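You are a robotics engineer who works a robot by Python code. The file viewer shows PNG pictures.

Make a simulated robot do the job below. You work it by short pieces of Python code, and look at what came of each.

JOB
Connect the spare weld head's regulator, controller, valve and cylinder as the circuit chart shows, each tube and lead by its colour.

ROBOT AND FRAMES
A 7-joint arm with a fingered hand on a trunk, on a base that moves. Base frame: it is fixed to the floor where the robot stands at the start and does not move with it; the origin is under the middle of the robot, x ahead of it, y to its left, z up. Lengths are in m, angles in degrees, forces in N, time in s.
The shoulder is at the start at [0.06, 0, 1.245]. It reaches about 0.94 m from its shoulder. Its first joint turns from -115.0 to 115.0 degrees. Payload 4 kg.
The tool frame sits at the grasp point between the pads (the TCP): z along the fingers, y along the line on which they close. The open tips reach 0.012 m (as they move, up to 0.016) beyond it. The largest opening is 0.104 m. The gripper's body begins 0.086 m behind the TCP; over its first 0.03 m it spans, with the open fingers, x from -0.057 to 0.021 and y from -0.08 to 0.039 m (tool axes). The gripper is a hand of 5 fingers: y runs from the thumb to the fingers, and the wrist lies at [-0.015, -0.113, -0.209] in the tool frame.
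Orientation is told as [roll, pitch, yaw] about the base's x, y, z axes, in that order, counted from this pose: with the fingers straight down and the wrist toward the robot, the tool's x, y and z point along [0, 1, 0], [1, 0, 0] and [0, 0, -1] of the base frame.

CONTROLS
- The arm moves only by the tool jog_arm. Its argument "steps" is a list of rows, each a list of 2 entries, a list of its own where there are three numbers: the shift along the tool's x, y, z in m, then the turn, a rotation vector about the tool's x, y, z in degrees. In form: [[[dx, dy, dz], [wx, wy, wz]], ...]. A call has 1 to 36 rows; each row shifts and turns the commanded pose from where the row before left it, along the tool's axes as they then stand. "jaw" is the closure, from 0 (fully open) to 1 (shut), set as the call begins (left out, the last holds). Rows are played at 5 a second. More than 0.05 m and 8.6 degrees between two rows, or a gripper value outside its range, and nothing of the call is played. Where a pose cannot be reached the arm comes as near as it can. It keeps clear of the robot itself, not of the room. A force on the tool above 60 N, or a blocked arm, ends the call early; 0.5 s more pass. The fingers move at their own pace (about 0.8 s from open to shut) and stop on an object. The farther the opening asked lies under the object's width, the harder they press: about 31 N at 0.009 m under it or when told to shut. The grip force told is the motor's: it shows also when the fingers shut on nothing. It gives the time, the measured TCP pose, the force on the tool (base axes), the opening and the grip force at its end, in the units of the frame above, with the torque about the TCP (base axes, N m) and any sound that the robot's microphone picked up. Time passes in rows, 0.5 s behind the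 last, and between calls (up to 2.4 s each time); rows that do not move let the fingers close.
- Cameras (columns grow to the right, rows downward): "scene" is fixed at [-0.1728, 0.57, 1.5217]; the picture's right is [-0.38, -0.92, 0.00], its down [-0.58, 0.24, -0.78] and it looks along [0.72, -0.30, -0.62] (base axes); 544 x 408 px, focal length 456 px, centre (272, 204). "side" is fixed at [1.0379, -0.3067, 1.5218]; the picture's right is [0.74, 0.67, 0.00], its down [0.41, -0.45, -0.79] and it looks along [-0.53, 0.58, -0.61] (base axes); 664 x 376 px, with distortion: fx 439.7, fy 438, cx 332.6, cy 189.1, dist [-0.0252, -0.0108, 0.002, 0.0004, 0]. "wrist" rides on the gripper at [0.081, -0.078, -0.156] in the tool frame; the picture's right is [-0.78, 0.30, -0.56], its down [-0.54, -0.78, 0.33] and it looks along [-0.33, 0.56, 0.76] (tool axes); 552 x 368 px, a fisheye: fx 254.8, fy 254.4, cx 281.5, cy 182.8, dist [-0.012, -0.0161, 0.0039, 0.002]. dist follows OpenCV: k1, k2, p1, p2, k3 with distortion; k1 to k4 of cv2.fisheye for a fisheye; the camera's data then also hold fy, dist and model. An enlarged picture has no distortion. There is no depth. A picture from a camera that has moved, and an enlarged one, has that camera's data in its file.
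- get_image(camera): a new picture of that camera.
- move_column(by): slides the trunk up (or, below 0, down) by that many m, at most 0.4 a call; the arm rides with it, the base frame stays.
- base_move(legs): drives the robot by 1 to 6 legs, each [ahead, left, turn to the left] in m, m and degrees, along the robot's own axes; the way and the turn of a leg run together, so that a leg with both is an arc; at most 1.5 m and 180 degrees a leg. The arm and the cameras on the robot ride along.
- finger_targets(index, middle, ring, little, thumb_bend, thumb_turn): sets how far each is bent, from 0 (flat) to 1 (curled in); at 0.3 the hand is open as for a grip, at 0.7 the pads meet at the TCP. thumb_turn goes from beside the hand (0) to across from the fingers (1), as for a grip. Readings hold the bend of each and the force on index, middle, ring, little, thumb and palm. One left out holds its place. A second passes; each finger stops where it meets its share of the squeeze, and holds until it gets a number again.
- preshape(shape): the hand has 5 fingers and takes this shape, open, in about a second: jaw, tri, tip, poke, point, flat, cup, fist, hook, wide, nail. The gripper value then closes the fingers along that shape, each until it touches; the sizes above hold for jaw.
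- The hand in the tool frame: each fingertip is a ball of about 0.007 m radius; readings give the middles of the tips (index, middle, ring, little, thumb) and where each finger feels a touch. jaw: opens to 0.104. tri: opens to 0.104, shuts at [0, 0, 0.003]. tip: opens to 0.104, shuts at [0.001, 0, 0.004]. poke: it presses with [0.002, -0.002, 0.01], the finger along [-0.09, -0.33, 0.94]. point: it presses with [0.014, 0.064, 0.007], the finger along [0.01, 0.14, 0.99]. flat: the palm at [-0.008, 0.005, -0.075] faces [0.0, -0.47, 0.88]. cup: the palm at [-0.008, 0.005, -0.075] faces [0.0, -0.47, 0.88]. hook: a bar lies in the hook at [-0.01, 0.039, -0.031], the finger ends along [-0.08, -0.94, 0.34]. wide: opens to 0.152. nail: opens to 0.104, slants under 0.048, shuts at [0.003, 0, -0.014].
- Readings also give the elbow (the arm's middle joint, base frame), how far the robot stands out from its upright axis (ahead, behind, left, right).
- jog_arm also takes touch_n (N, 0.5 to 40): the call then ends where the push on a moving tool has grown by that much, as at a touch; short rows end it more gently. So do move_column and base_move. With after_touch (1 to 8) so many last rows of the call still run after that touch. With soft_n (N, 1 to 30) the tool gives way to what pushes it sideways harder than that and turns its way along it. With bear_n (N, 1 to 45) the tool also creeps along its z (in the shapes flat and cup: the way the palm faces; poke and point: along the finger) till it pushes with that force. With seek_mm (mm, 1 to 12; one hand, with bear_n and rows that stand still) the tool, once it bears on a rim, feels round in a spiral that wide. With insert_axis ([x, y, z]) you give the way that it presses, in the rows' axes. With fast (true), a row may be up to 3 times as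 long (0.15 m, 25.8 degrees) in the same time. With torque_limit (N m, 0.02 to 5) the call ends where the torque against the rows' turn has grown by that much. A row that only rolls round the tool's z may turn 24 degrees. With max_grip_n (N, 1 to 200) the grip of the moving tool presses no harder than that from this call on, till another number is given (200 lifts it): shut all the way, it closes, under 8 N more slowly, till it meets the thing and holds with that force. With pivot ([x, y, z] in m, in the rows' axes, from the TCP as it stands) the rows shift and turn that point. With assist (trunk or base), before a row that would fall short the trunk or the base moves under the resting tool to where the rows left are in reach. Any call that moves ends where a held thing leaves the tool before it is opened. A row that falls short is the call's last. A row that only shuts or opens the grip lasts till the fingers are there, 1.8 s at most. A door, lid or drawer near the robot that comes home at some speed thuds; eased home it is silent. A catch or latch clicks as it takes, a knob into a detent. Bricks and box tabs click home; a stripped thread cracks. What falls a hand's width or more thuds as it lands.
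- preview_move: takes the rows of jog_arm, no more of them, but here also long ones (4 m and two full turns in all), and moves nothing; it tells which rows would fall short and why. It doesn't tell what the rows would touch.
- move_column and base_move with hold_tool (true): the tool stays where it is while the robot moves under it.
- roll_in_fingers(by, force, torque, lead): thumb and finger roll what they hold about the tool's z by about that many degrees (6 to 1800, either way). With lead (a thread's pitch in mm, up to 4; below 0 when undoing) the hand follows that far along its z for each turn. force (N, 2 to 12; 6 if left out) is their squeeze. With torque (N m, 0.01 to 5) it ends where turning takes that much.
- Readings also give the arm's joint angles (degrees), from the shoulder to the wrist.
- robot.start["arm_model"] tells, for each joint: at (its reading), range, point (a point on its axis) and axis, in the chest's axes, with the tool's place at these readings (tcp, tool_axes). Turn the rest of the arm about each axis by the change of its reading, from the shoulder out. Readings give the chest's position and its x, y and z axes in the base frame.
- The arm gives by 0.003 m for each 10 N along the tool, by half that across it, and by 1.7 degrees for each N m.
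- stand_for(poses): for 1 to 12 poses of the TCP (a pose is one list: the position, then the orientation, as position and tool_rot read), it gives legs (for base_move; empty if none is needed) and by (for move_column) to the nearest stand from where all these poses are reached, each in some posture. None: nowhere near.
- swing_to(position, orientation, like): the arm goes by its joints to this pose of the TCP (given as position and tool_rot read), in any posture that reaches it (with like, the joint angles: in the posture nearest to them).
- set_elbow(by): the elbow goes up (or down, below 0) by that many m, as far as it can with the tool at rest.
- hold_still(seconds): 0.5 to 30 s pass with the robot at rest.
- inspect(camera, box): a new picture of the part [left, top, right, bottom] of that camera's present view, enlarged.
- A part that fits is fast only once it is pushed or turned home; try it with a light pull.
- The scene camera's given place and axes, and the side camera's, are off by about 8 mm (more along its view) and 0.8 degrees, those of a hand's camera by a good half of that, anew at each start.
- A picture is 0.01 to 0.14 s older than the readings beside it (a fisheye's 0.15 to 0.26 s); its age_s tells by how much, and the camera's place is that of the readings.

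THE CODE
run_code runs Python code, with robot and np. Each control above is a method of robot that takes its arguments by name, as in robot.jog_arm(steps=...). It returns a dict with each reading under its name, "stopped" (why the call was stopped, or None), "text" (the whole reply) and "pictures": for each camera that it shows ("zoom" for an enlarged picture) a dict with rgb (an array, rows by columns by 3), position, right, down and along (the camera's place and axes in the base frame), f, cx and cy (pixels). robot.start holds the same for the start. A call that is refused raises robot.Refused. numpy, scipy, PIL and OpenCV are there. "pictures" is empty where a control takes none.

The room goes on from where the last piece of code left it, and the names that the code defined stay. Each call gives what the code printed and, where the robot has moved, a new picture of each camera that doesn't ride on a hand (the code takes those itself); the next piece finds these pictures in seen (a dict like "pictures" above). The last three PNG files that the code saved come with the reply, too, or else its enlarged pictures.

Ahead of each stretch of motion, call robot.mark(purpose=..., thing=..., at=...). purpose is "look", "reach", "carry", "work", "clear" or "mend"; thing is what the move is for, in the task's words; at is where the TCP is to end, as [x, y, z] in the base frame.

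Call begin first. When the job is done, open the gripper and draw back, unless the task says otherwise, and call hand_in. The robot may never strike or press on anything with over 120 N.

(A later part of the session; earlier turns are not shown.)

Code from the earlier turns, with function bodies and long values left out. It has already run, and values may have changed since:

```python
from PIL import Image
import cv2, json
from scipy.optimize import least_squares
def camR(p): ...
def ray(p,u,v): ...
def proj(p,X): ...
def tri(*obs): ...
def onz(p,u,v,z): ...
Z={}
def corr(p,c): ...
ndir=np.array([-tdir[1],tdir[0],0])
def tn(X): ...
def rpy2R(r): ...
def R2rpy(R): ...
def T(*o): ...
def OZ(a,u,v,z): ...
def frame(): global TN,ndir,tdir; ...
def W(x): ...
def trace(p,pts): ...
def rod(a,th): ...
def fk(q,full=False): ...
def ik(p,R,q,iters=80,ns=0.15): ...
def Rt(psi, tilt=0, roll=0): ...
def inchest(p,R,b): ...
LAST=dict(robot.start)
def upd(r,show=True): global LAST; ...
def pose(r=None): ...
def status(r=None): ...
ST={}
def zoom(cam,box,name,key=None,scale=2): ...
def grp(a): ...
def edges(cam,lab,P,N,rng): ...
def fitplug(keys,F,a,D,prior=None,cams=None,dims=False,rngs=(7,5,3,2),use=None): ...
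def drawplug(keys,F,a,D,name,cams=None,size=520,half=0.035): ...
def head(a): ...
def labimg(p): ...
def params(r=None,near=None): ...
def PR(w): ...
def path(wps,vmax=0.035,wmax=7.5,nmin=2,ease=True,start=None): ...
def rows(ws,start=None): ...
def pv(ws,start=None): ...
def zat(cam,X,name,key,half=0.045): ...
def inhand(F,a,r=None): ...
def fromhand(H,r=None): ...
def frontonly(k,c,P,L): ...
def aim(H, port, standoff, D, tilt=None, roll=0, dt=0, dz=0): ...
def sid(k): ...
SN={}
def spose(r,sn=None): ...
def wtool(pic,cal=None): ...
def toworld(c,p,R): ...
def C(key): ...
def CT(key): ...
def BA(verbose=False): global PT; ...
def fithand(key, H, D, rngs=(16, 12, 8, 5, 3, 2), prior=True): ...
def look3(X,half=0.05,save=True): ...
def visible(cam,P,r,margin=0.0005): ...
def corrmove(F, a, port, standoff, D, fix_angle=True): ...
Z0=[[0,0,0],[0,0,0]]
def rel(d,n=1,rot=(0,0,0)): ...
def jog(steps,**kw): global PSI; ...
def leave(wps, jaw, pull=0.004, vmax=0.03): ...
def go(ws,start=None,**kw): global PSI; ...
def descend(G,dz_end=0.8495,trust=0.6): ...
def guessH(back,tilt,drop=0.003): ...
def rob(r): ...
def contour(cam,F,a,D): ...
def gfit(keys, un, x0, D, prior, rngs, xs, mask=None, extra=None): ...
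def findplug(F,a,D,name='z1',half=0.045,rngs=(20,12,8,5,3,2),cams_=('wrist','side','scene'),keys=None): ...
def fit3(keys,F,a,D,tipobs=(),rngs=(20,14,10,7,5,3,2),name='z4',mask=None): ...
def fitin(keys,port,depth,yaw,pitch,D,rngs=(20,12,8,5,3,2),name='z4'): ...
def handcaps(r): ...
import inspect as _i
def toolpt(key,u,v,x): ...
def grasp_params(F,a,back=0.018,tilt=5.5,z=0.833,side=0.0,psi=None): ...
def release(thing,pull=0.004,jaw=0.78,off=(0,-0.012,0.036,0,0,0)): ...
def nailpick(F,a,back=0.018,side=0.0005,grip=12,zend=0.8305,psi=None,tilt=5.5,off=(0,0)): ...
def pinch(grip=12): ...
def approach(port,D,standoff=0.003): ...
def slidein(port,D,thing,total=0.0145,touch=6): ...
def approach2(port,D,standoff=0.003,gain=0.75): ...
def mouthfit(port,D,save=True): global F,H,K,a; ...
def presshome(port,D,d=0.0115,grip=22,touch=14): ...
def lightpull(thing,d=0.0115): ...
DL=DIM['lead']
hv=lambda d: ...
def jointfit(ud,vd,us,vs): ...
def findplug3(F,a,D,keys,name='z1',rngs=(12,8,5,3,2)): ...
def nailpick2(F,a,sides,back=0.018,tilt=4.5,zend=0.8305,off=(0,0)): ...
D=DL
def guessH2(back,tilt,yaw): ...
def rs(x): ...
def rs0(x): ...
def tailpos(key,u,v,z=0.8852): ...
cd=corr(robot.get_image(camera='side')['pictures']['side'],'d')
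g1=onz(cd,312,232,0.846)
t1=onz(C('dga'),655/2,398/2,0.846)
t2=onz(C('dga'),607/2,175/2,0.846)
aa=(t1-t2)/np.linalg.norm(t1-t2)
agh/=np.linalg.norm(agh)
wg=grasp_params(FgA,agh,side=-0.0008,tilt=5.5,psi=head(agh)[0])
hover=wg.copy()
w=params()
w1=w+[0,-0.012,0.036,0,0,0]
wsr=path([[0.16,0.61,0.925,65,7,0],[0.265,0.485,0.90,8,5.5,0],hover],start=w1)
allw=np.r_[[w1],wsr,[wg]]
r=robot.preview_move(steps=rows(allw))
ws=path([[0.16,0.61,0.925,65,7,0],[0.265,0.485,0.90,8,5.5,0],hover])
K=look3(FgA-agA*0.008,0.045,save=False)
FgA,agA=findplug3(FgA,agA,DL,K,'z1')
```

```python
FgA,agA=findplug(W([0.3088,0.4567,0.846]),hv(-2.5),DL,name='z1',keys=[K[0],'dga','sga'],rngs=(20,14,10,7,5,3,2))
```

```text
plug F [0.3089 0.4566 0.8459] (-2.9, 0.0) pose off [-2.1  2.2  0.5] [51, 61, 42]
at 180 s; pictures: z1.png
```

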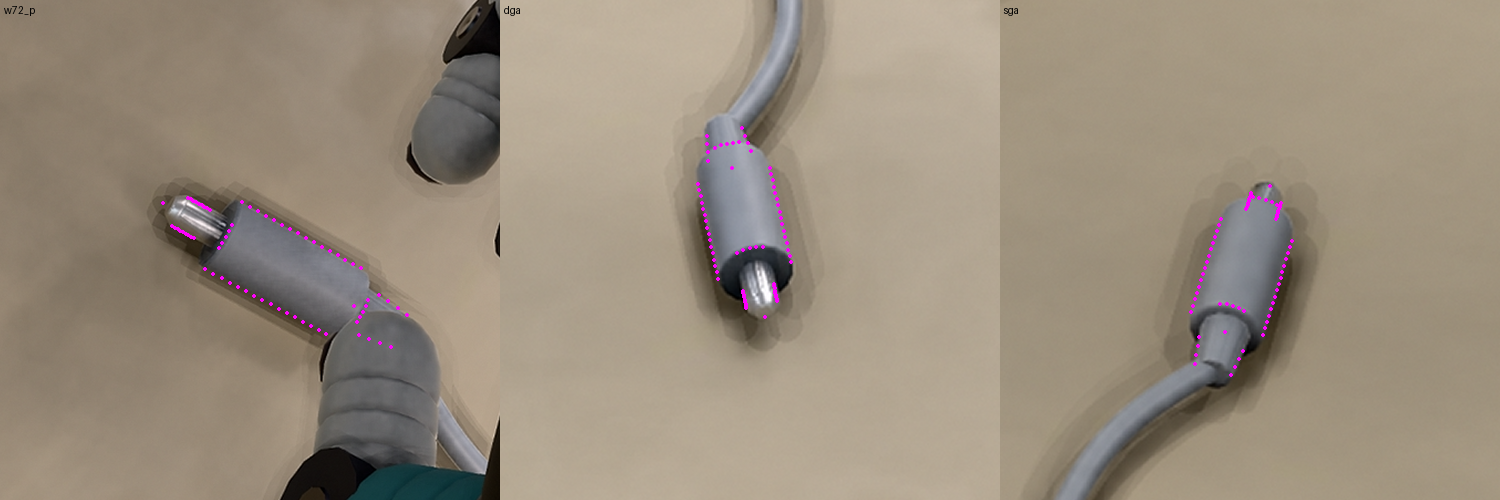

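```python
off=(tn(spose(LAST)[0])-params()[:3])[:2]+np.array([-0.0021,0.0022])*0.85; print(off)
wg=nailpick(FgA,agA,side=-0.001,off=off,psi=head(agA)[0])
assert params()[2]<0.8365
pinch()
robot.mark(purpose='carry',thing='grey lead plug to VALVE COIL',at=W([0.219,0.66,0.87]).round(3).tolist())
jog(rel([0,0,0.006])+rel([0,0,0.02],2))
H=guessH(0.018,5.5,0); F,a=fromhand(H)
K=look3(F-a*0.01,0.045,save=False); F,a,H=fit3(K,F,a,D,rngs=(14,10,7,5,3,2))
```

```text
[-0.0039  0.004 ]
t=182.5 stopped stopped in row 7: the force on the tool changed by as much as was asked; the commanded pose now lies on the row's line, as far along as the tool got | tcp(t,n,z) [0.2924 0.4525 0.8326] xhead -2.7 zaxis [ 0.094 -0.004 -0.996] | F(tn) [-0.4 -0.6  0.5] gap 0.0222 grip 0.1 ff [0.1, 0.1, 0.1, 0.0, 0.1, 0.0] | q [-0.6, 66.4, 30.5, 81.6, 145.5, -80.3, 17.7] chest z 1.1549 {}
    err mm/deg [-1.   0.   2.1  0.2 -0.1  0. ] tips [0.0019, 0.0174, -0.0138] [0.003, -0.0196, -0.0145] 
t=184.7 stopped None | tcp(t,n,z) [0.2919 0.4531 0.8323] xhead -2.7 zaxis [ 0.094 -0.004 -0.996] | F(tn) [-0.   0.2  4.1] gap 0.0066 grip 12.2 ff [12.1, 0.0, 0.0, 0.1, 10.7, 0.0] | q [-0.6, 66.5, 30.5, 81.7, 145.4, -80.2, 17.8] chest z 1.155 {}
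    tips [0.0042, 0.0092, -0.0142] [0.0032, -0.0115, -0.0162] ['mean force: [-0.01, 0.0, 2.26]', 'touch: [[0.0047, 0.0063, -0.0133], -, -, -, [0.0013, -0.007, -0.0141]]']
t=185.8 stopped None | tcp(t,n,z) [0.2935 0.4522 0.8561] xhead -2.7 zaxis [ 0.092 -0.003 -0.996] | F(tn) [ 0.3 -0.4  0.9] gap 0.0063 grip 11.4 ff [9.4, 0.0, 0.1, 0.1, 9.2, 0.1] | q [0.2, 63.5, 31.6, 83.0, 146.3, -81.9, 17.5] chest z 1.1549 {}
    tips [0.0042, 0.0092, -0.0142] [0.0032, -0.0115, -0.0162] ['touch: [[0.0046, 0.0037, -0.0141], -, -, -, [0.0028, -0.0065, -0.0135]]']
F [0.3151 0.453  0.8697] tip [0.3251 0.4527 0.8697] head/pitch (-1.3, 0.3) | pose off [0.1 0.2 0.5] | H [ 0.0225 -0.0016 -0.011 ] [ 0.9959 -0.0242  0.0872] grip at 0.0191 off [ 0.0002  0.0005 -0.0025] [10, 14, 2]
at 186 s; pictures: scene, side, z4.png
```

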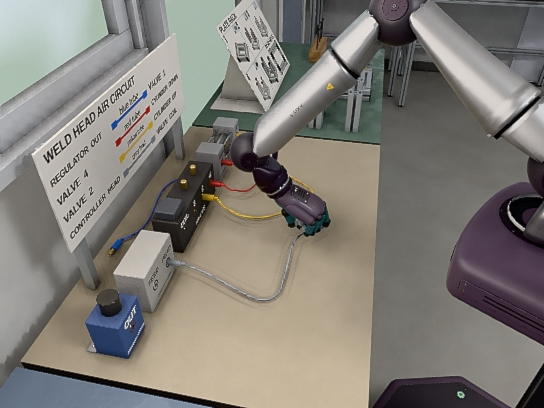

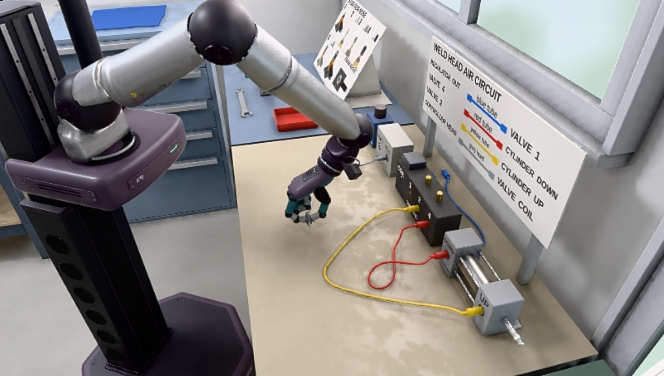

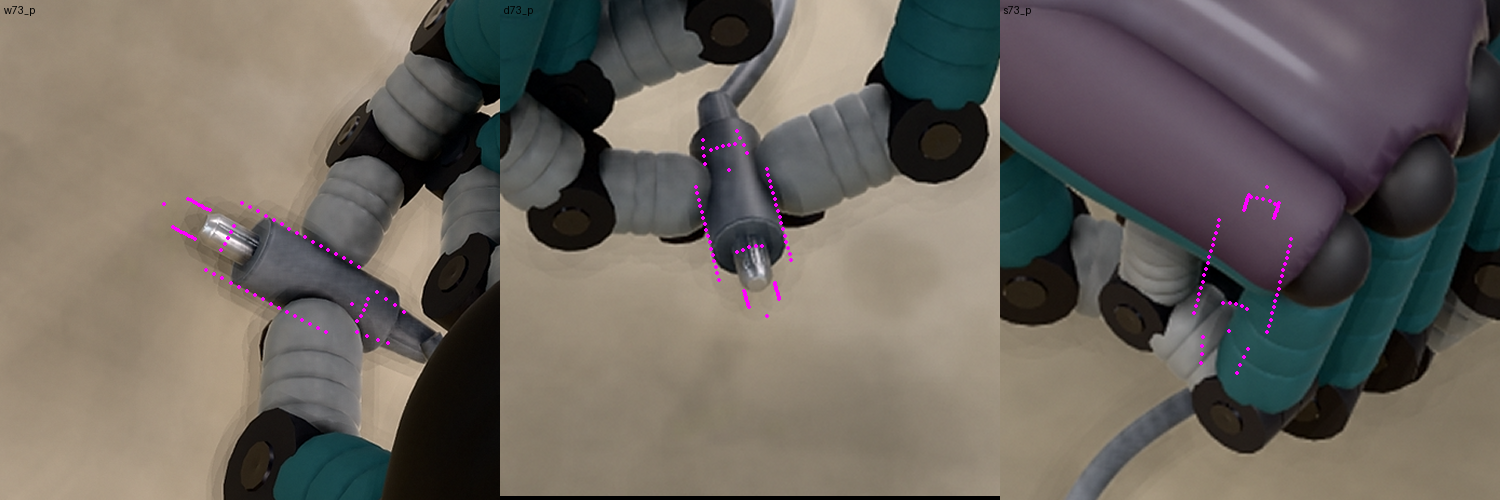

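```python
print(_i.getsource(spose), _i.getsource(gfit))
H=guessH(0.014,5.5,0); F,a=fromhand(H); F,a,H=fit3(K[:2],F,a,D,rngs=(14,10,7,5,3,2))
```

```text
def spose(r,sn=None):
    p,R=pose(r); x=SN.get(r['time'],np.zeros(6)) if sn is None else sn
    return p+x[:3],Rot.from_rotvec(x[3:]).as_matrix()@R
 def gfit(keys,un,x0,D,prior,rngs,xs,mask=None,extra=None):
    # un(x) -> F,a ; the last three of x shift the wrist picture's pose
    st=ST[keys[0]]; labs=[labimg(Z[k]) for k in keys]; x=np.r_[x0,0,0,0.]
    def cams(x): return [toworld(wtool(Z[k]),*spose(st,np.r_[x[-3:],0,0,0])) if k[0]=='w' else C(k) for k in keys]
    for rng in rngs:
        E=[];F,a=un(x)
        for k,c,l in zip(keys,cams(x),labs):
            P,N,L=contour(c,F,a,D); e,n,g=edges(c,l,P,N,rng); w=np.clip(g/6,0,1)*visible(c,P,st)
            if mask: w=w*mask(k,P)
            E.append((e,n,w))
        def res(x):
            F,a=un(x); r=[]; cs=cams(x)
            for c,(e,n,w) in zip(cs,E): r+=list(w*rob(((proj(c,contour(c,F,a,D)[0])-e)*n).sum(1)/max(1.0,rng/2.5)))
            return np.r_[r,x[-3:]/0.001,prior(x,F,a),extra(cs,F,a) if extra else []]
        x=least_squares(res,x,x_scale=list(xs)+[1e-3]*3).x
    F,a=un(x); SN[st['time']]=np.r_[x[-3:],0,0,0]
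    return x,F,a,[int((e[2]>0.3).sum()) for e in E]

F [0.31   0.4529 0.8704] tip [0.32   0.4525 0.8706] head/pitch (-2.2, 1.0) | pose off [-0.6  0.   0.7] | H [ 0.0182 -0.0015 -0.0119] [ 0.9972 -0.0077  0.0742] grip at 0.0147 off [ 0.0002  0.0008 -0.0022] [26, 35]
at 186 s; pictures: z4.png
```

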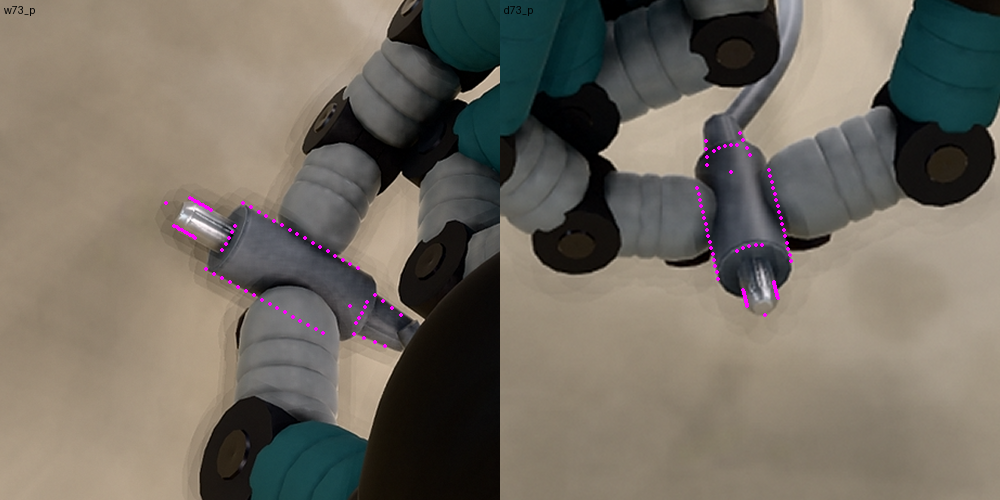

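```python
wa=aim(H,'COIL',0.013,D); wa[4]+=1; print(wa)
ws=path([[0.272,0.52,0.897,35,5.5,0],[0.228,0.61,0.888,78,5.5,0],[wa[0]+0.001,wa[1]-0.016,wa[2]+0.003,wa[3]-2,wa[4],0],wa],vmax=0.03)
print(len(ws)); r=robot.preview_move(steps=rows(ws)); print(r['text'].split('\n')[0])
if 'every row' in r['text']:
    go(ws)
    F,a=fromhand(H); K=look3(PT['COIL']-ndir*0.022,0.05,save=True); F,a,H=fit3(K,F,a,D,rngs=(14,10,7,5,3,2))
```

```text
[ 0.2191  0.6599  0.8718 89.5602  5.2545  0.    ]
15
every row is in reach
t=189.2 stopped None | tcp(t,n,z) [0.2177 0.6593 0.8728] xhead 89.8 zaxis [-0.001  0.084 -0.996] | F(tn) [-0.2  0.5  0.4] gap 0.0063 grip 11.9 ff [9.3, 0.0, 0.1, 0.0, 9.2, 0.0] | q [-18.2, 68.6, 35.1, 68.4, 103.7, -74.5, -43.5] chest z 1.154 {}
    err mm/deg [-1.4 -0.6  1.   0.3 -0.5  0.1] tips [0.0042, 0.0092, -0.0142] [0.0032, -0.0115, -0.0162] [[0.0034, 0.0043, -0.0147], None, None, None, [0.0026, -0.0076, -0.0139]]
F [0.2182 0.6735 0.8836] tip [0.2193 0.6833 0.8825] head/pitch (83.4, -6.4) | pose off [-0.3  0.3 -0.3] | H [ 0.0147  0.0007 -0.0099] [0.9749 0.1112 0.193 ] grip at 0.0119 off [ 0.0006 -0.     -0.003 ] [19, 0, 14]
at 189 s; pictures: scene, side, z2.png, z3.png, z4.png
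```

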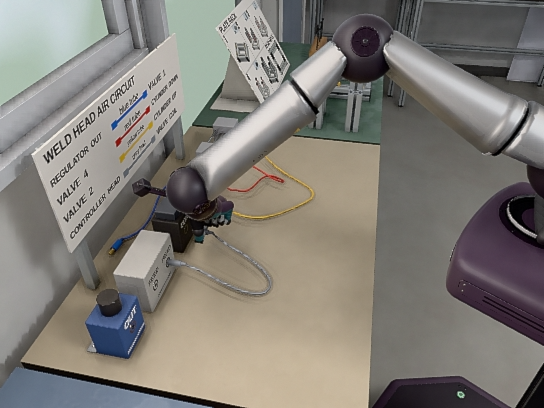

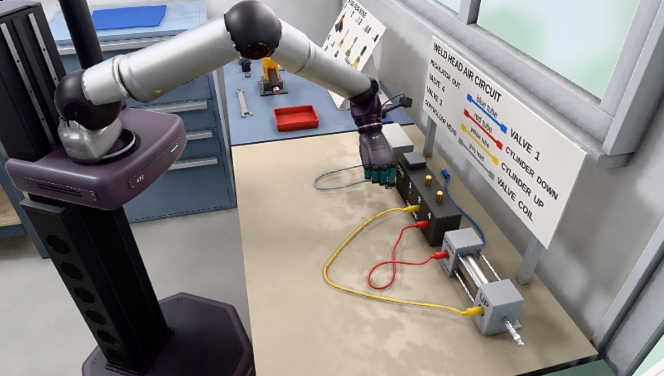

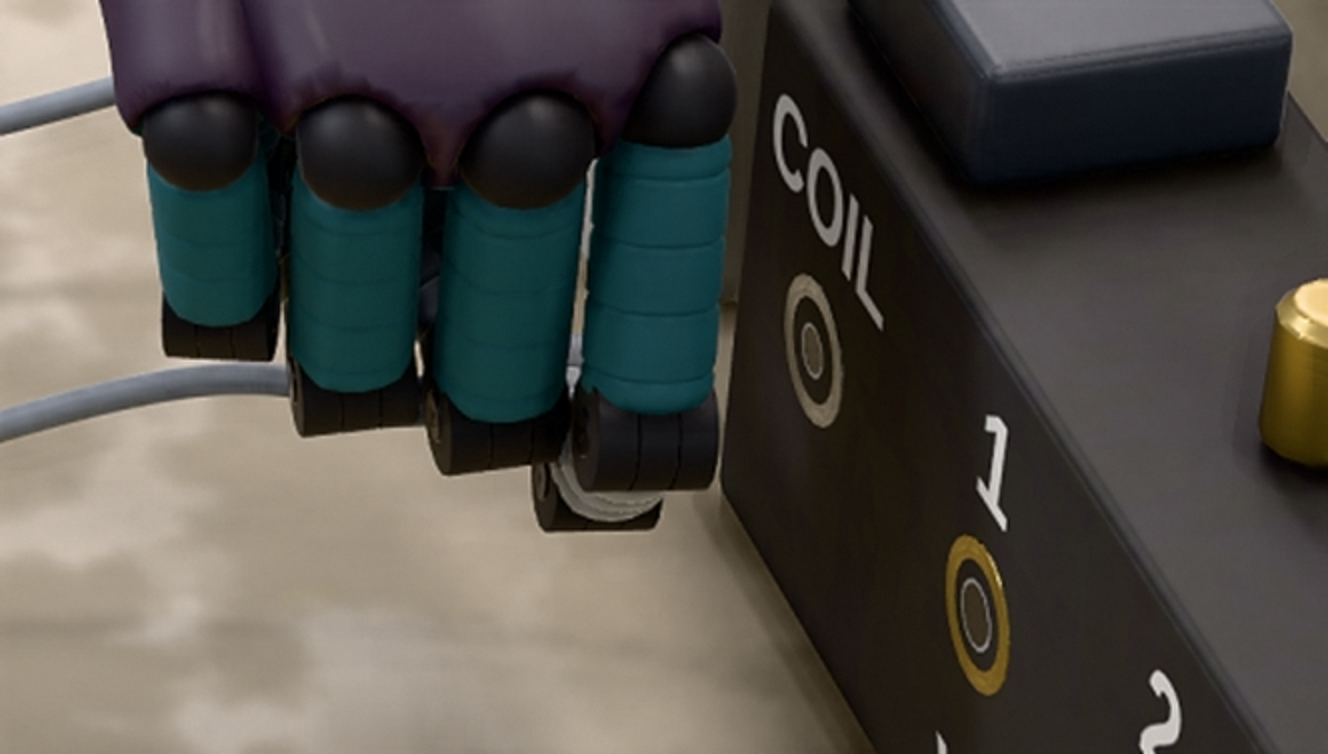

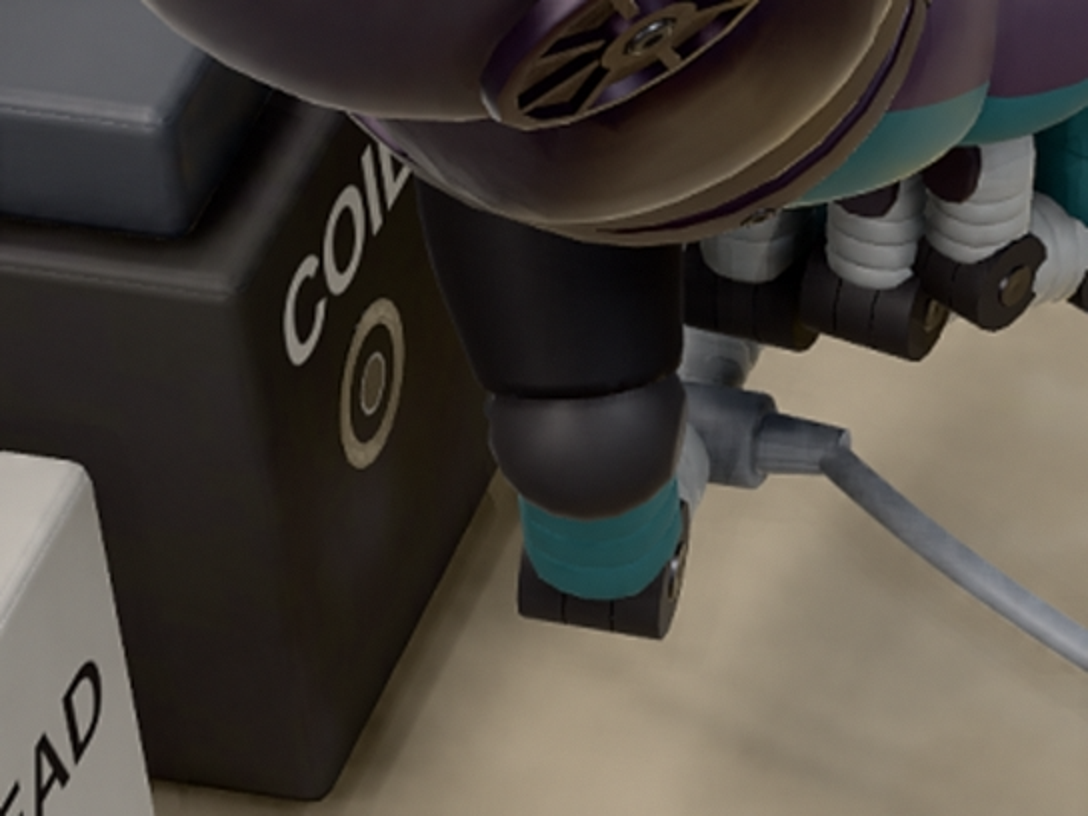

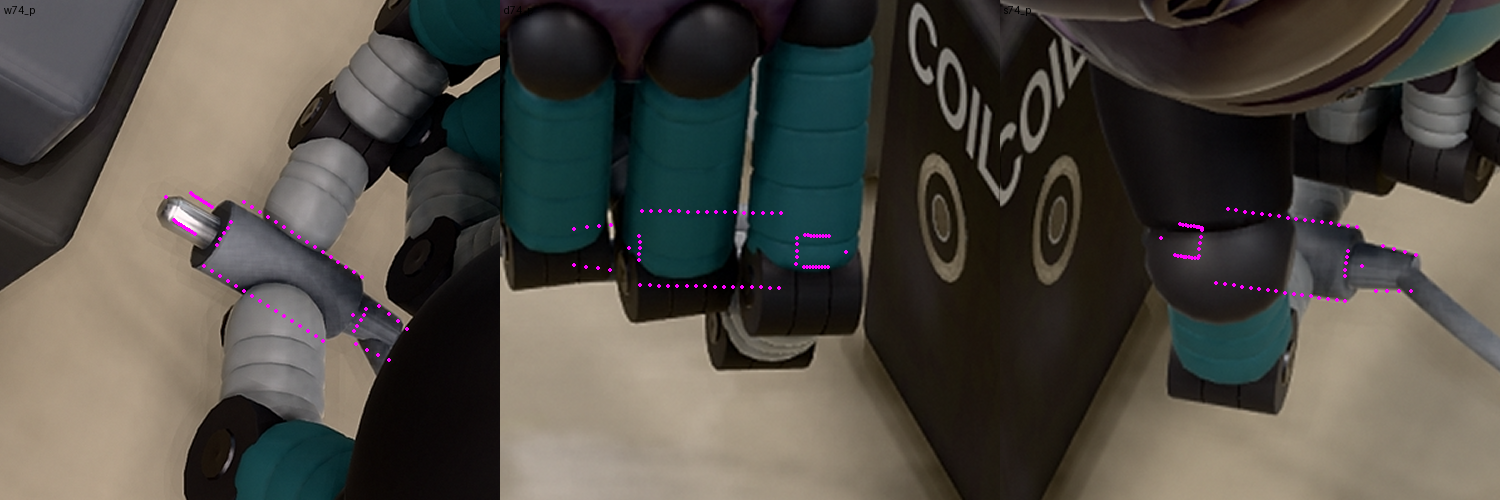

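```python
def crop(key,X,half,size=700):
    c=C(key); u,v=proj(c,X); h=c['f']*half/np.linalg.norm(X-c['position']); box=(u-h,v-h,u+h,v+h)
    return Image.fromarray(Z[key]['rgb']).transform((size,size),Image.EXTENT,box,Image.BICUBIC),box
def uncrop(box,u,v,size=700): return box[0]+(box[2]-box[0])*u/size,box[1]+(box[3]-box[1])*v/size
def tooltoworld(key,x): p,R=spose(ST[key]); return p+R@np.array(x)
ims=[];BX={}
for k in ('w73_p','w74_p','d73_p'):
    im,BX[k]=crop(k,tooltoworld(k,[0.002,-0.001,-0.013]),0.03); im=im.point(lambda x:int(255*(x/255)**0.7)); ims.append(im)
out=Image.new('RGB',(2100,700))
for i,im in enumerate(ims): out.paste(im,(700*i,0))
out.save('z1.png')
```

```text
at 189 s; pictures: none, as the robot has not moved
```

```python
import os; print(os.getcwd()); out.save('cmp1.png'); print(out.size)
```

```text
/workdir/runs/start0
(2100, 700)
at 189 s; pictures: none, as the robot has not moved
```

```python
for i,im in enumerate(ims): im.save('z%d.png'%(i+1))
```

```text
at 189 s; pictures: z1.png, z2.png, z3.png
```

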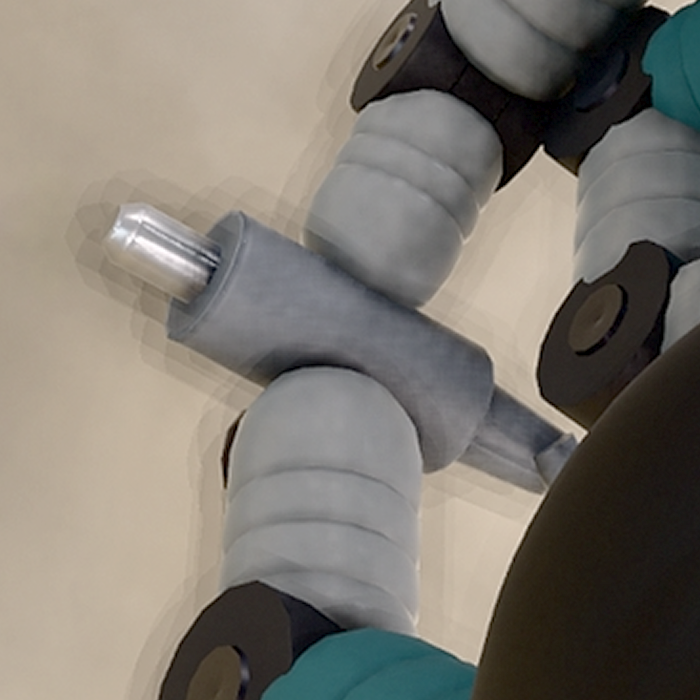

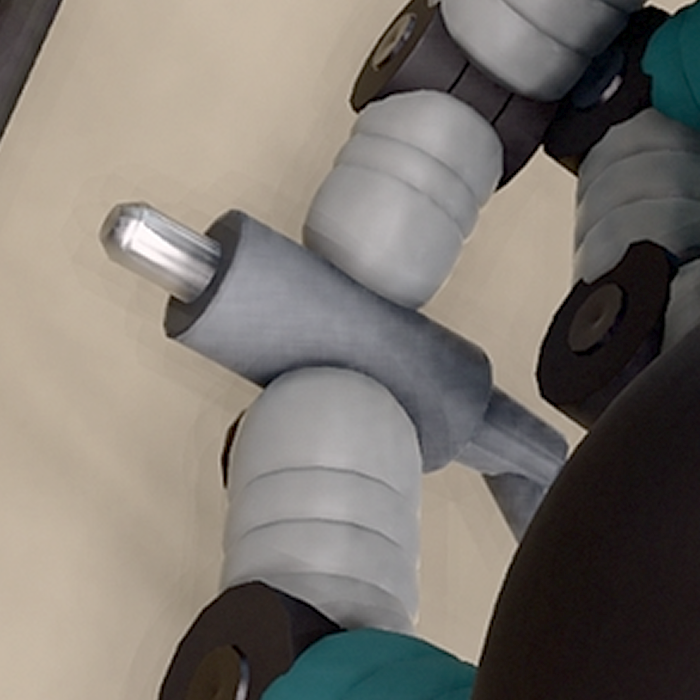

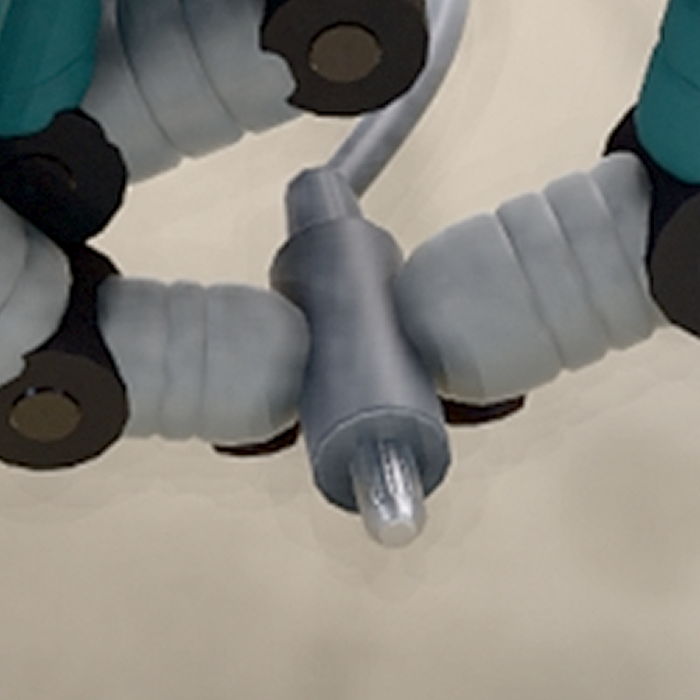

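```python
def camw(key,off): return toworld(wtool(Z[key]),*spose(ST[key],np.r_[off,0,0,0]))
obs73=[('w73_p',0.010,(117,229),1),('w73_p',0,(205,274.5),1),('w73_p',-0.026,(457,410),0.4),('w73_p',-0.036,(556,463),0.4),
       ('d73_p',0.010,(399,530),1),('d73_p',0,(381,460),1),('d73_p',-0.026,(336,262),0.4),('d73_p',-0.036,(315,190),0.4)]
def Hof(x): 
    a=np.array([1,x[3],x[4]]); return x[:3],a/np.linalg.norm(a)
def res73(x):
    Hh=Hof(x); off=x[5:8]; p,R=spose(ST['w73_p'],np.r_[off,0,0,0]); r=[]
    for k,s,uv,w in obs73:
        c=camw(k,off) if k[0]=='w' else C(k); X=p+R@(Hh[0]+Hh[1]*s); sc=c['f']/np.linalg.norm(X-c['position'])
        r+=list(w*(proj(c,X)-np.array(uncrop(BX[k],*uv)))/sc/0.0002)
    ft=np.array(ST['w73_p']['fingertips']); mid=(ft[0]+ft[4])/2+[0,0.0005,0]; w_=mid-Hh[0]; w_=w_-Hh[1]*(w_@Hh[1])
    return np.r_[r,off/0.0012,w_[1]/0.0007]
s=least_squares(res73,[0.0165,-0.001,-0.012,0,0.07,0,0,0],x_scale=[1e-3]*3+[.02,.02]+[1e-3]*3); H73=Hof(s.x); print(H73,tn(s.x[5:8])*1e3,s.fun.round(1))
def patch(key,off,Pt,vd,half=0.022,n=220):
    # picture resampled on a tool-fixed plane through Pt, facing the tool-frame direction vd
    p,R=spose(ST[key],np.r_[off,0,0,0]); e1=np.cross([0,0,1.],vd); e1/=np.linalg.norm(e1); e2=np.cross(vd,e1)
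    g=np.linspace(-half,half,n); U,V=np.meshgrid(g,g); P=Pt+U[...,None]*e1+V[...,None]*e2
    c=C(key); Xw=(p+P.reshape(-1,3)@R.T); d=Xw-c['position']; zc=d@c['along']
    uv=np.array([proj(c,x) for x in Xw[:1]]); uv=proj(c,Xw).reshape(n,n,2).astype(np.float32)
    return cv2.remap(Z[key]['rgb'],uv[...,0],uv[...,1],cv2.INTER_LINEAR),e1,e2
def viewdir(key,Pt):
    p,R=pose(ST[key]); d=R.T@(p+R@Pt-C(key)['position']); return d/np.linalg.norm(d)
off68=W([-0.0017,-0.0007,0.0016]); off67=W([-0.0008,0.0001,-0.0003])
Pm=np.array([-0.008,0.038,-0.060])
vd=viewdir('d68_p',Pm)+viewdir('d74_p',Pm); vd/=np.linalg.norm(vd); print(viewdir('d68_p',Pm),viewdir('d74_p',Pm))
A=[patch(k,o,Pm,vd,0.035,500)[0] for k,o in (('d67_p',off67),('d68_p',off68),('d74_p',np.zeros(3)))]
Image.fromarray(np.hstack(A)).save('z1.png')
```

```text
(array([ 0.015 , -0.0007, -0.0102]), array([ 0.9971, -0.0204,  0.073 ])) [-0.8942  1.0097  1.1782] [-2.8 -2.2  2.9  1.9  0.8  0.9 -0.7  0.3  0.6  1.1 -0.1 -1.4 -0.9  0.6 -0.5  0.6 -0.1  1.1  1.  -0.2]
[ 0.153  -0.8095  0.5668] [ 0.2536 -0.7592  0.5995]
at 189 s; pictures: z1.png
```

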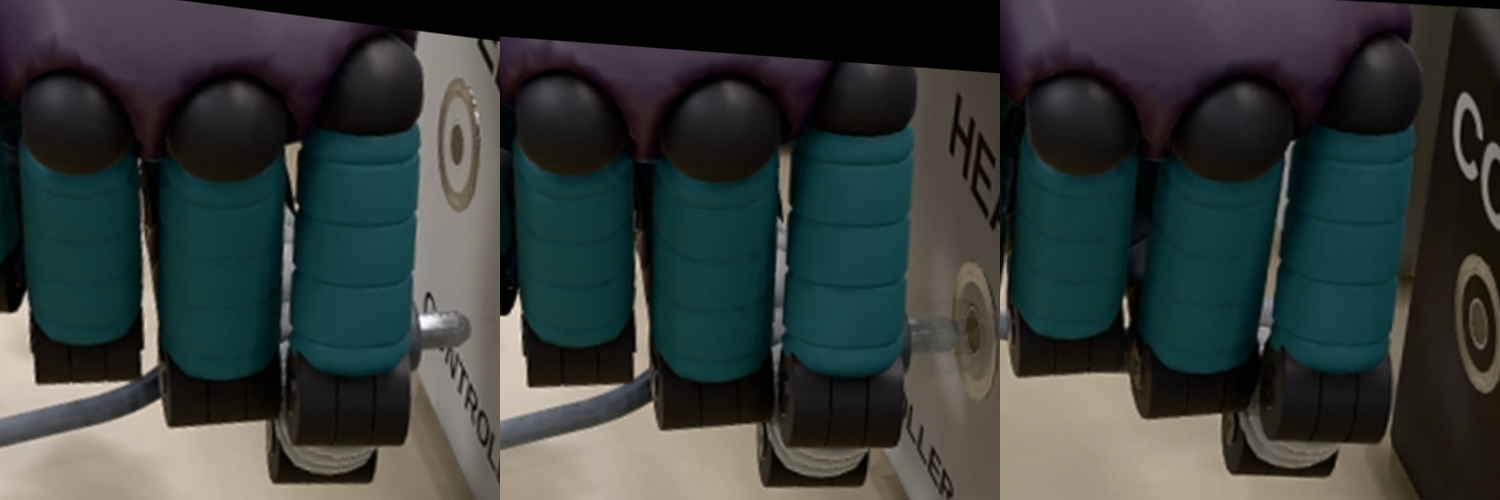

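```python
def locate(keyd,keys_,H,d_e,tail_uv,rear_uv=None):
    # d_e: shift (m) of the knuckle pattern along the patch axes; tail seen in the scene picture (2x pixels)
    _,e1,e2=patch(keyd,np.zeros(3),Pm,vd,0.01,10); p,R=pose(ST[keyd])
    def rs(off):
        c=C(keys_); Fw=p+off+R@H[0]; aw=R@H[1]; sc=c['f']/np.linalg.norm(Fw-c['position'])
        r=list((proj(c,Fw-aw*0.036)-np.array(tail_uv)/2)/sc/0.0003)
        if rear_uv: r+=list((proj(c,Fw-aw*0.026)-np.array(rear_uv)/2)/sc/0.0005)
        return np.r_[r,((R.T@off)@e1-d_e[0])/0.0006,((R.T@off)@e2-d_e[1])/0.0003,off/0.002]
    s=least_squares(rs,np.zeros(3),x_scale=1e-3); Fw=p+s.x+R@H[0]; aw=R@H[1]
    print('off',(tn(s.x)*1e3).round(1),'res',s.fun.round(1),'tip',tn(Fw+aw*0.01),head(aw)); return Fw,aw,s.x
F,a,o74=locate('d74_p','s74_p',H73,(0.0008,0.0),(843,452),(757,440))
SN[LAST['time']]=np.r_[o74,0,0,0]; H=H73
Xp,res=tri((C(K[1]),812/2,350/2),(C(K[2]),373/2,383/2)); print('port',tn(Xp),res,tn(PT['COIL']))
drawplug(K,F,a,D,'z4',size=600,half=0.035)
```

```text
off [0.2 2.6 0.2] res [ 0.5  0.4  1.9  0.5  3.  -0.7  0.8  1.   0.1] tip [0.217  0.686  0.8845] (91.0, 0.6)
port [0.2173 0.6999 0.8851] [0.0, 0.0] [0.2177 0.7002 0.8851]
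at 189 s; pictures: z4.png
```

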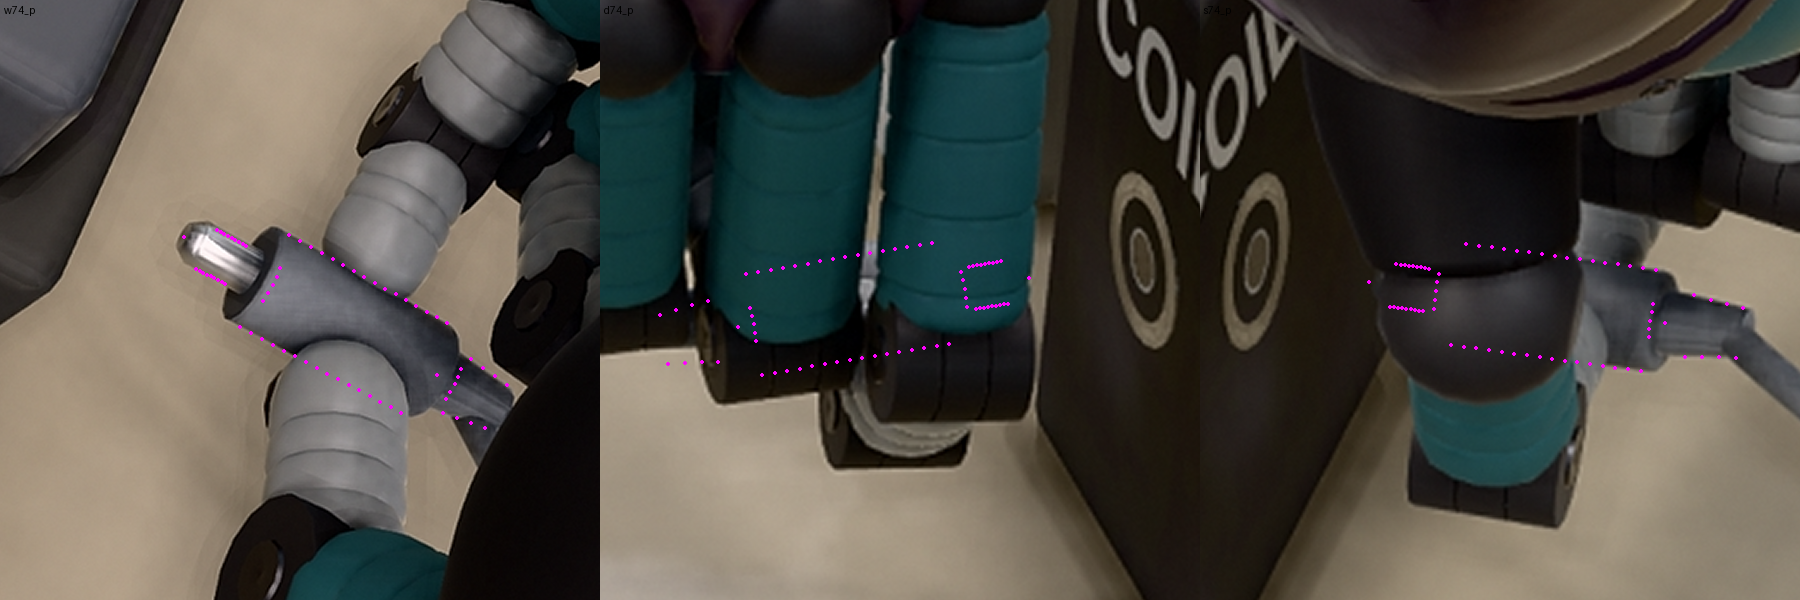

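```python
_,e1,e2=patch('d74_p',np.zeros(3),Pm,vd,0.01,10)
def resall(x):
    Hh=Hof(x); o3=x[5:8]; o4=x[8:11]; p,R=spose(ST['w73_p'],np.r_[o3,0,0,0]); r=[]
    for k,s_,uv,w in obs73:
        if s_>0: s_=0.0093
        c=camw(k,o3) if k[0]=='w' else C(k); X=p+R@(Hh[0]+Hh[1]*s_); sc=c['f']/np.linalg.norm(X-c['position'])
        r+=list(w*(proj(c,X)-np.array(uncrop(BX[k],*uv)))/sc/0.00025)
    p,R=pose(ST['s74_p']); c=C('s74_p'); Fw=p+o4+R@Hh[0]; aw=R@Hh[1]; sc=c['f']/np.linalg.norm(Fw-c['position'])
    r+=list((proj(c,Fw-aw*0.036)-np.array([843,452])/2)/sc/0.0003)+list((proj(c,Fw-aw*0.026)-np.array([757,440])/2)/sc/0.0005)
    r+=[((R.T@o4)@e1-0.0008)/0.0007,((R.T@o4)@e2)/0.0003]
    g=Hh[0]+Hh[1]*(0.0035-Hh[0][0])/Hh[1][0]
    return np.r_[r,o3/0.0015,o4/0.0015,(g[1]+0.0014)/0.0005,(g[2]+0.013)/0.0007]
s=least_squares(resall,[0.016,-0.001,-0.012,0,0.07,0,0,0,0,0,0],x_scale=[1e-3]*3+[.02,.02]+[1e-3]*6); H=Hof(s.x)
print(H,tn(s.x[5:8])*1e3,tn(s.x[8:11])*1e3,s.fun.round(1))
SN[LAST['time']]=np.r_[s.x[8:11],0,0,0]; p,R=spose(LAST); F,a=p+R@H[0],R@H[1]; print(tn(F+a*0.01),head(a)); Hcoil=H
```

```text
(array([ 0.0162, -0.0017, -0.012 ]), array([ 0.9964, -0.0191,  0.0826])) [-0.3692 -0.0678  0.4342] [-0.432   1.2443 -0.3732] [-1.5 -1.3  1.1  0.8  0.8  0.6 -0.1  0.3  0.2  0.1  0.1 -0.4 -0.6  0.4 -0.2  0.3 -0.4 -0.1  1.3  0.3  0.4 -0.1 -0.2  0.1  0.3  0.2  0.8 -0.2 -0.  -0.1]
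[0.2155 0.6857 0.8858] (90.9, 0.1)
at 189 s; pictures: none, as the robot has not moved
```

```python
PT['COIL']=W([0.2175,0.7001,0.8851])
approach2('COIL',D,standoff=0.003,gain=1.5)
K=look3(PT['COIL']-ndir*0.015,0.05)
def shift_between(k0,o0,k1,Pt,half):
    v=viewdir(k0,Pt); n=300; A,e1,e2=patch(k0,o0,Pt,v,half,n); B,_,_=patch(k1,np.zeros(3),Pt,v,half*1.4,int(n*1.4))
    m=cv2.matchTemplate(cv2.cvtColor(B,cv2.COLOR_RGB2GRAY).astype(np.float32),cv2.cvtColor(A,cv2.COLOR_RGB2GRAY).astype(np.float32),cv2.TM_CCOEFF_NORMED)
    j,i=np.unravel_index(m.argmax(),m.shape); c0=(B.shape[0]-n)/2; px=2*half/(n-1)
    return e1,e2,(i-c0)*px,(j-c0)*px,m.max()
def handoff(k0d,k0s,o0,k1d,k1s,Ps=np.array([-0.018,-0.002,-0.016])):
    p,R=pose(ST[k1d]); Aa=[];b=[]
    for k0,k1,Pt,h in ((k0d,k1d,np.array([-0.005,0.04,-0.05]),0.016),(k0s,k1s,Ps,0.008)):
        e1,e2,d1,d2,q=shift_between(k0,o0,k1,Pt,h); print(k1,round(d1*1e3,2),round(d2*1e3,2),round(float(q),3)); Aa+=[R@e1,R@e2]; b+=[d1,d2]
    o,*_=np.linalg.lstsq(np.array(Aa),np.array(b),rcond=None); print('off',(tn(o)*1e3).round(1),'res',((np.array(Aa)@o-b)*1e3).round(2)); return o
o74=s.x[8:11].copy()
o=handoff('d74_p','s74_p',o74,K[1],K[2]); SN[LAST['time']]=np.r_[o,0,0,0]; p,R=spose(LAST); F,a=p+R@H[0],R@H[1]; print(tn(F+a*0.01),head(a))
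drawplug(K,F,a,D,'z4',size=600,half=0.035)
```

```text
to [ 0.2191  0.6707  0.8722 88.4752  4.72    0.1   ]
t=190.3 stopped None | tcp(t,n,z) [0.2186 0.6718 0.8714] xhead 88.4 zaxis [ 0.002  0.091 -0.996] | F(tn) [ 0.3  0.1 -0.5] gap 0.0063 grip 12.1 ff [9.3, 0.0, 0.0, 0.0, 9.2, 0.0] | q [-19.1, 70.4, 35.1, 64.3, 104.3, -75.7, -44.5] chest z 1.1539 {}
    err mm/deg [-0.5  1.2 -0.8 -0.1  0.5 -0.1] tips [0.0042, 0.0092, -0.0142] [0.0032, -0.0115, -0.0162] [[0.004, 0.004, -0.0144], None, None, None, [0.0035, -0.0072, -0.0145]]
d75_p 0.54 -0.43 0.933
s75_p -0.8 0.16 0.98
off [-0.5  0.7  0.1] res [-0.02  0.01 -0.02 -0.01]
[0.217  0.6976 0.885 ] (89.5, 0.5)
at 190 s; pictures: scene, side, z2.png, z3.png, z4.png
```

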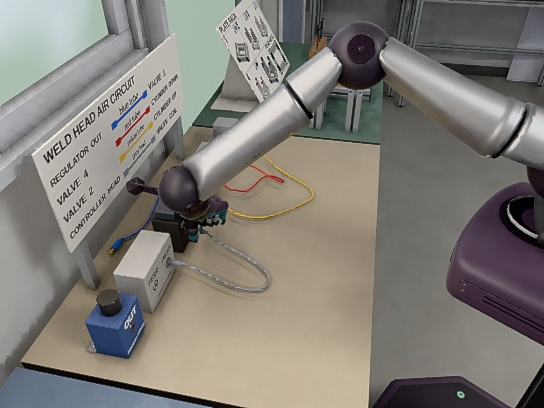

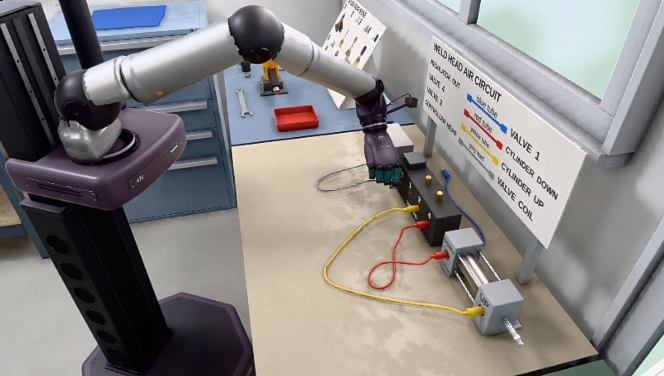

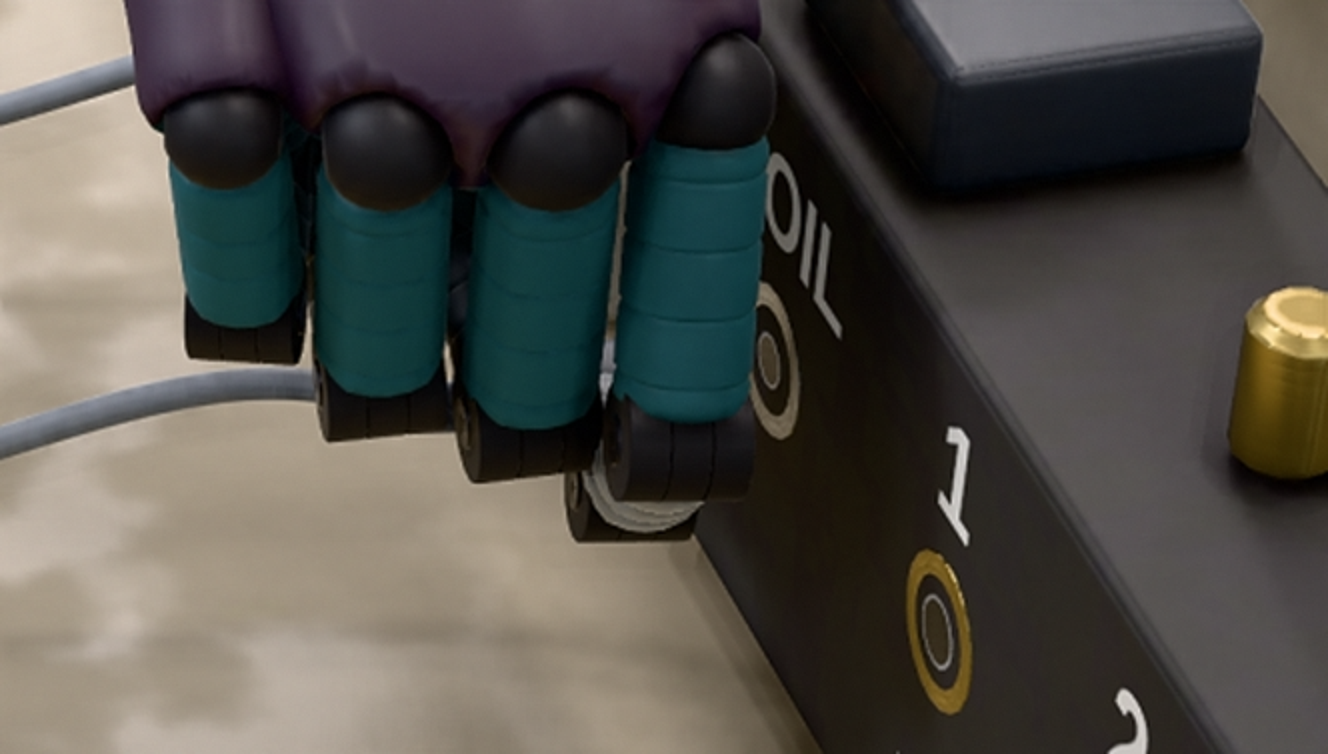

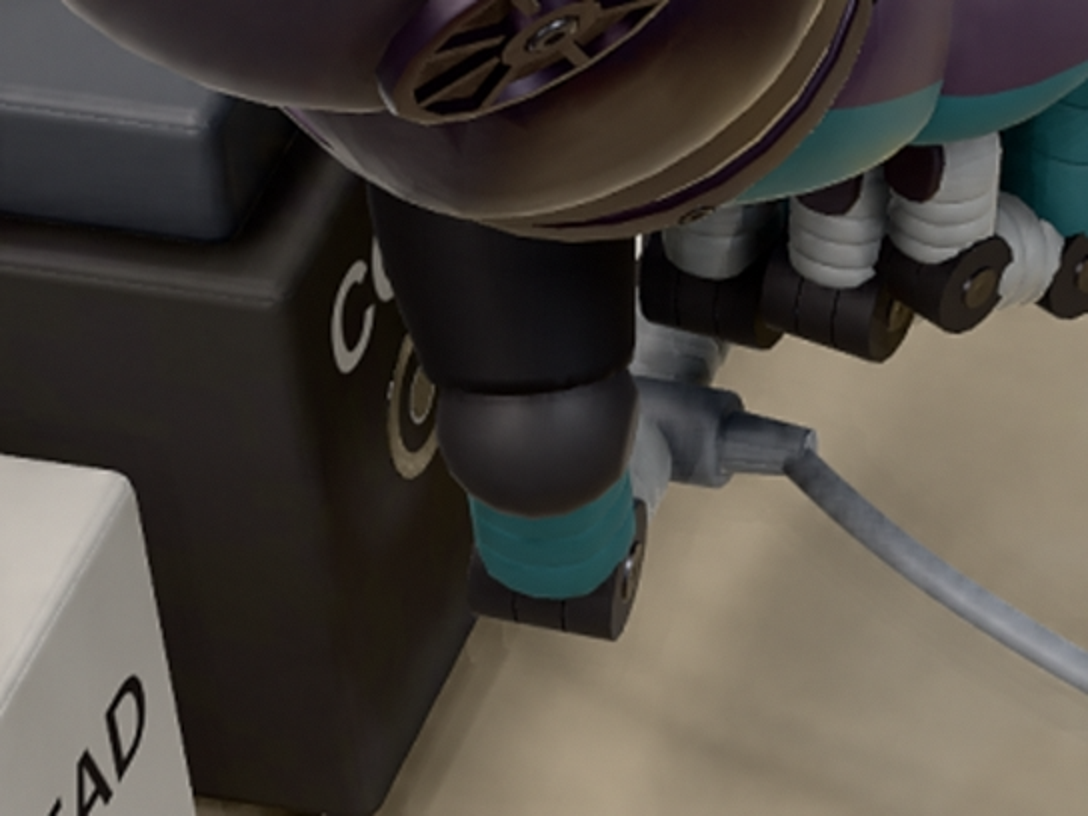

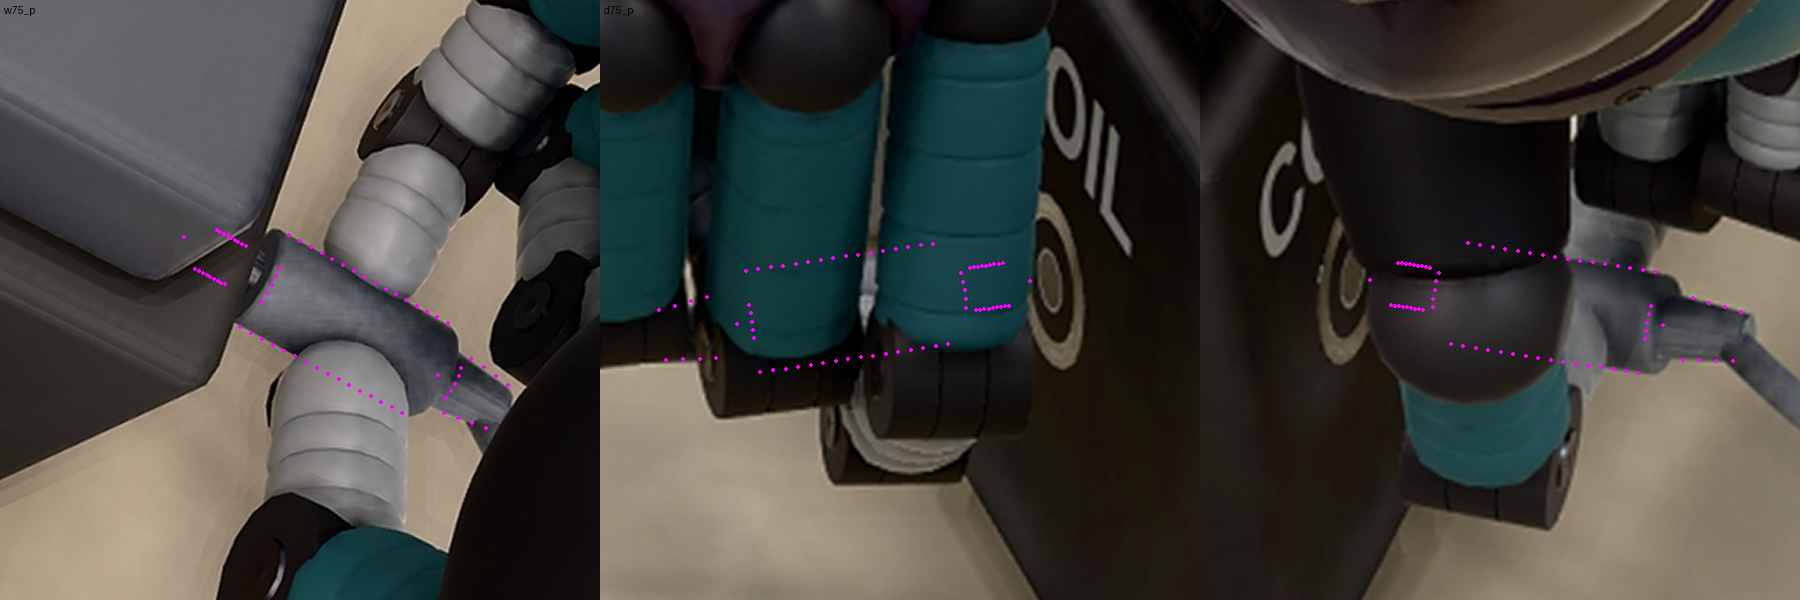

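```python
K75=list(K); o75=o.copy()
r,dep=slidein('COIL',D,'grey lead plug into VALVE COIL',total=0.0105,touch=5)
K=look3(PT['COIL']-ndir*0.015,0.05)
o=handoff(K75[1],K75[2],o75,K[1],K[2]); p,R=pose(); print(tn(p+o+R@H[0]+R@H[1]*0.01))
```

```text
gap 0.002467590912223594 first [0.0004 0.0035 0.0001] rest [0.0003 0.0095 0.0002]
t=192.3 stopped stopped in row 8: the force on the tool changed by as much as was asked; the commanded pose now lies on the row's line, as far along as the tool got | tcp(t,n,z) [0.2202 0.6777 0.8723] xhead 88.3 zaxis [ 0.001  0.091 -0.996] | F(tn) [-0.5 -2.1  0. ] gap 0.0061 grip 11.9 ff [9.2, 0.0, 0.1, 0.0, 8.6, 0.0] | q [-19.5, 71.1, 35.1, 62.2, 104.3, -76.0, -45.7] chest z 1.1539 {}
    tips [0.0044, 0.0078, -0.0136] [0.0022, -0.0122, -0.016] ['touch: [[0.0028, 0.0034, -0.0134], -, -, -, [0.0012, -0.0084, -0.0145]]']
depth about 3.4 mm
d76_p 1.93 -0.75 0.976
s76_p -1.02 0.05 0.934
off [-0.2  1.5  0.2] res [-0.54  0.27 -0.52 -0.29]
[0.2189 0.7043 0.886 ]
at 192 s; pictures: scene, side, z1.png, z2.png, z3.png
```

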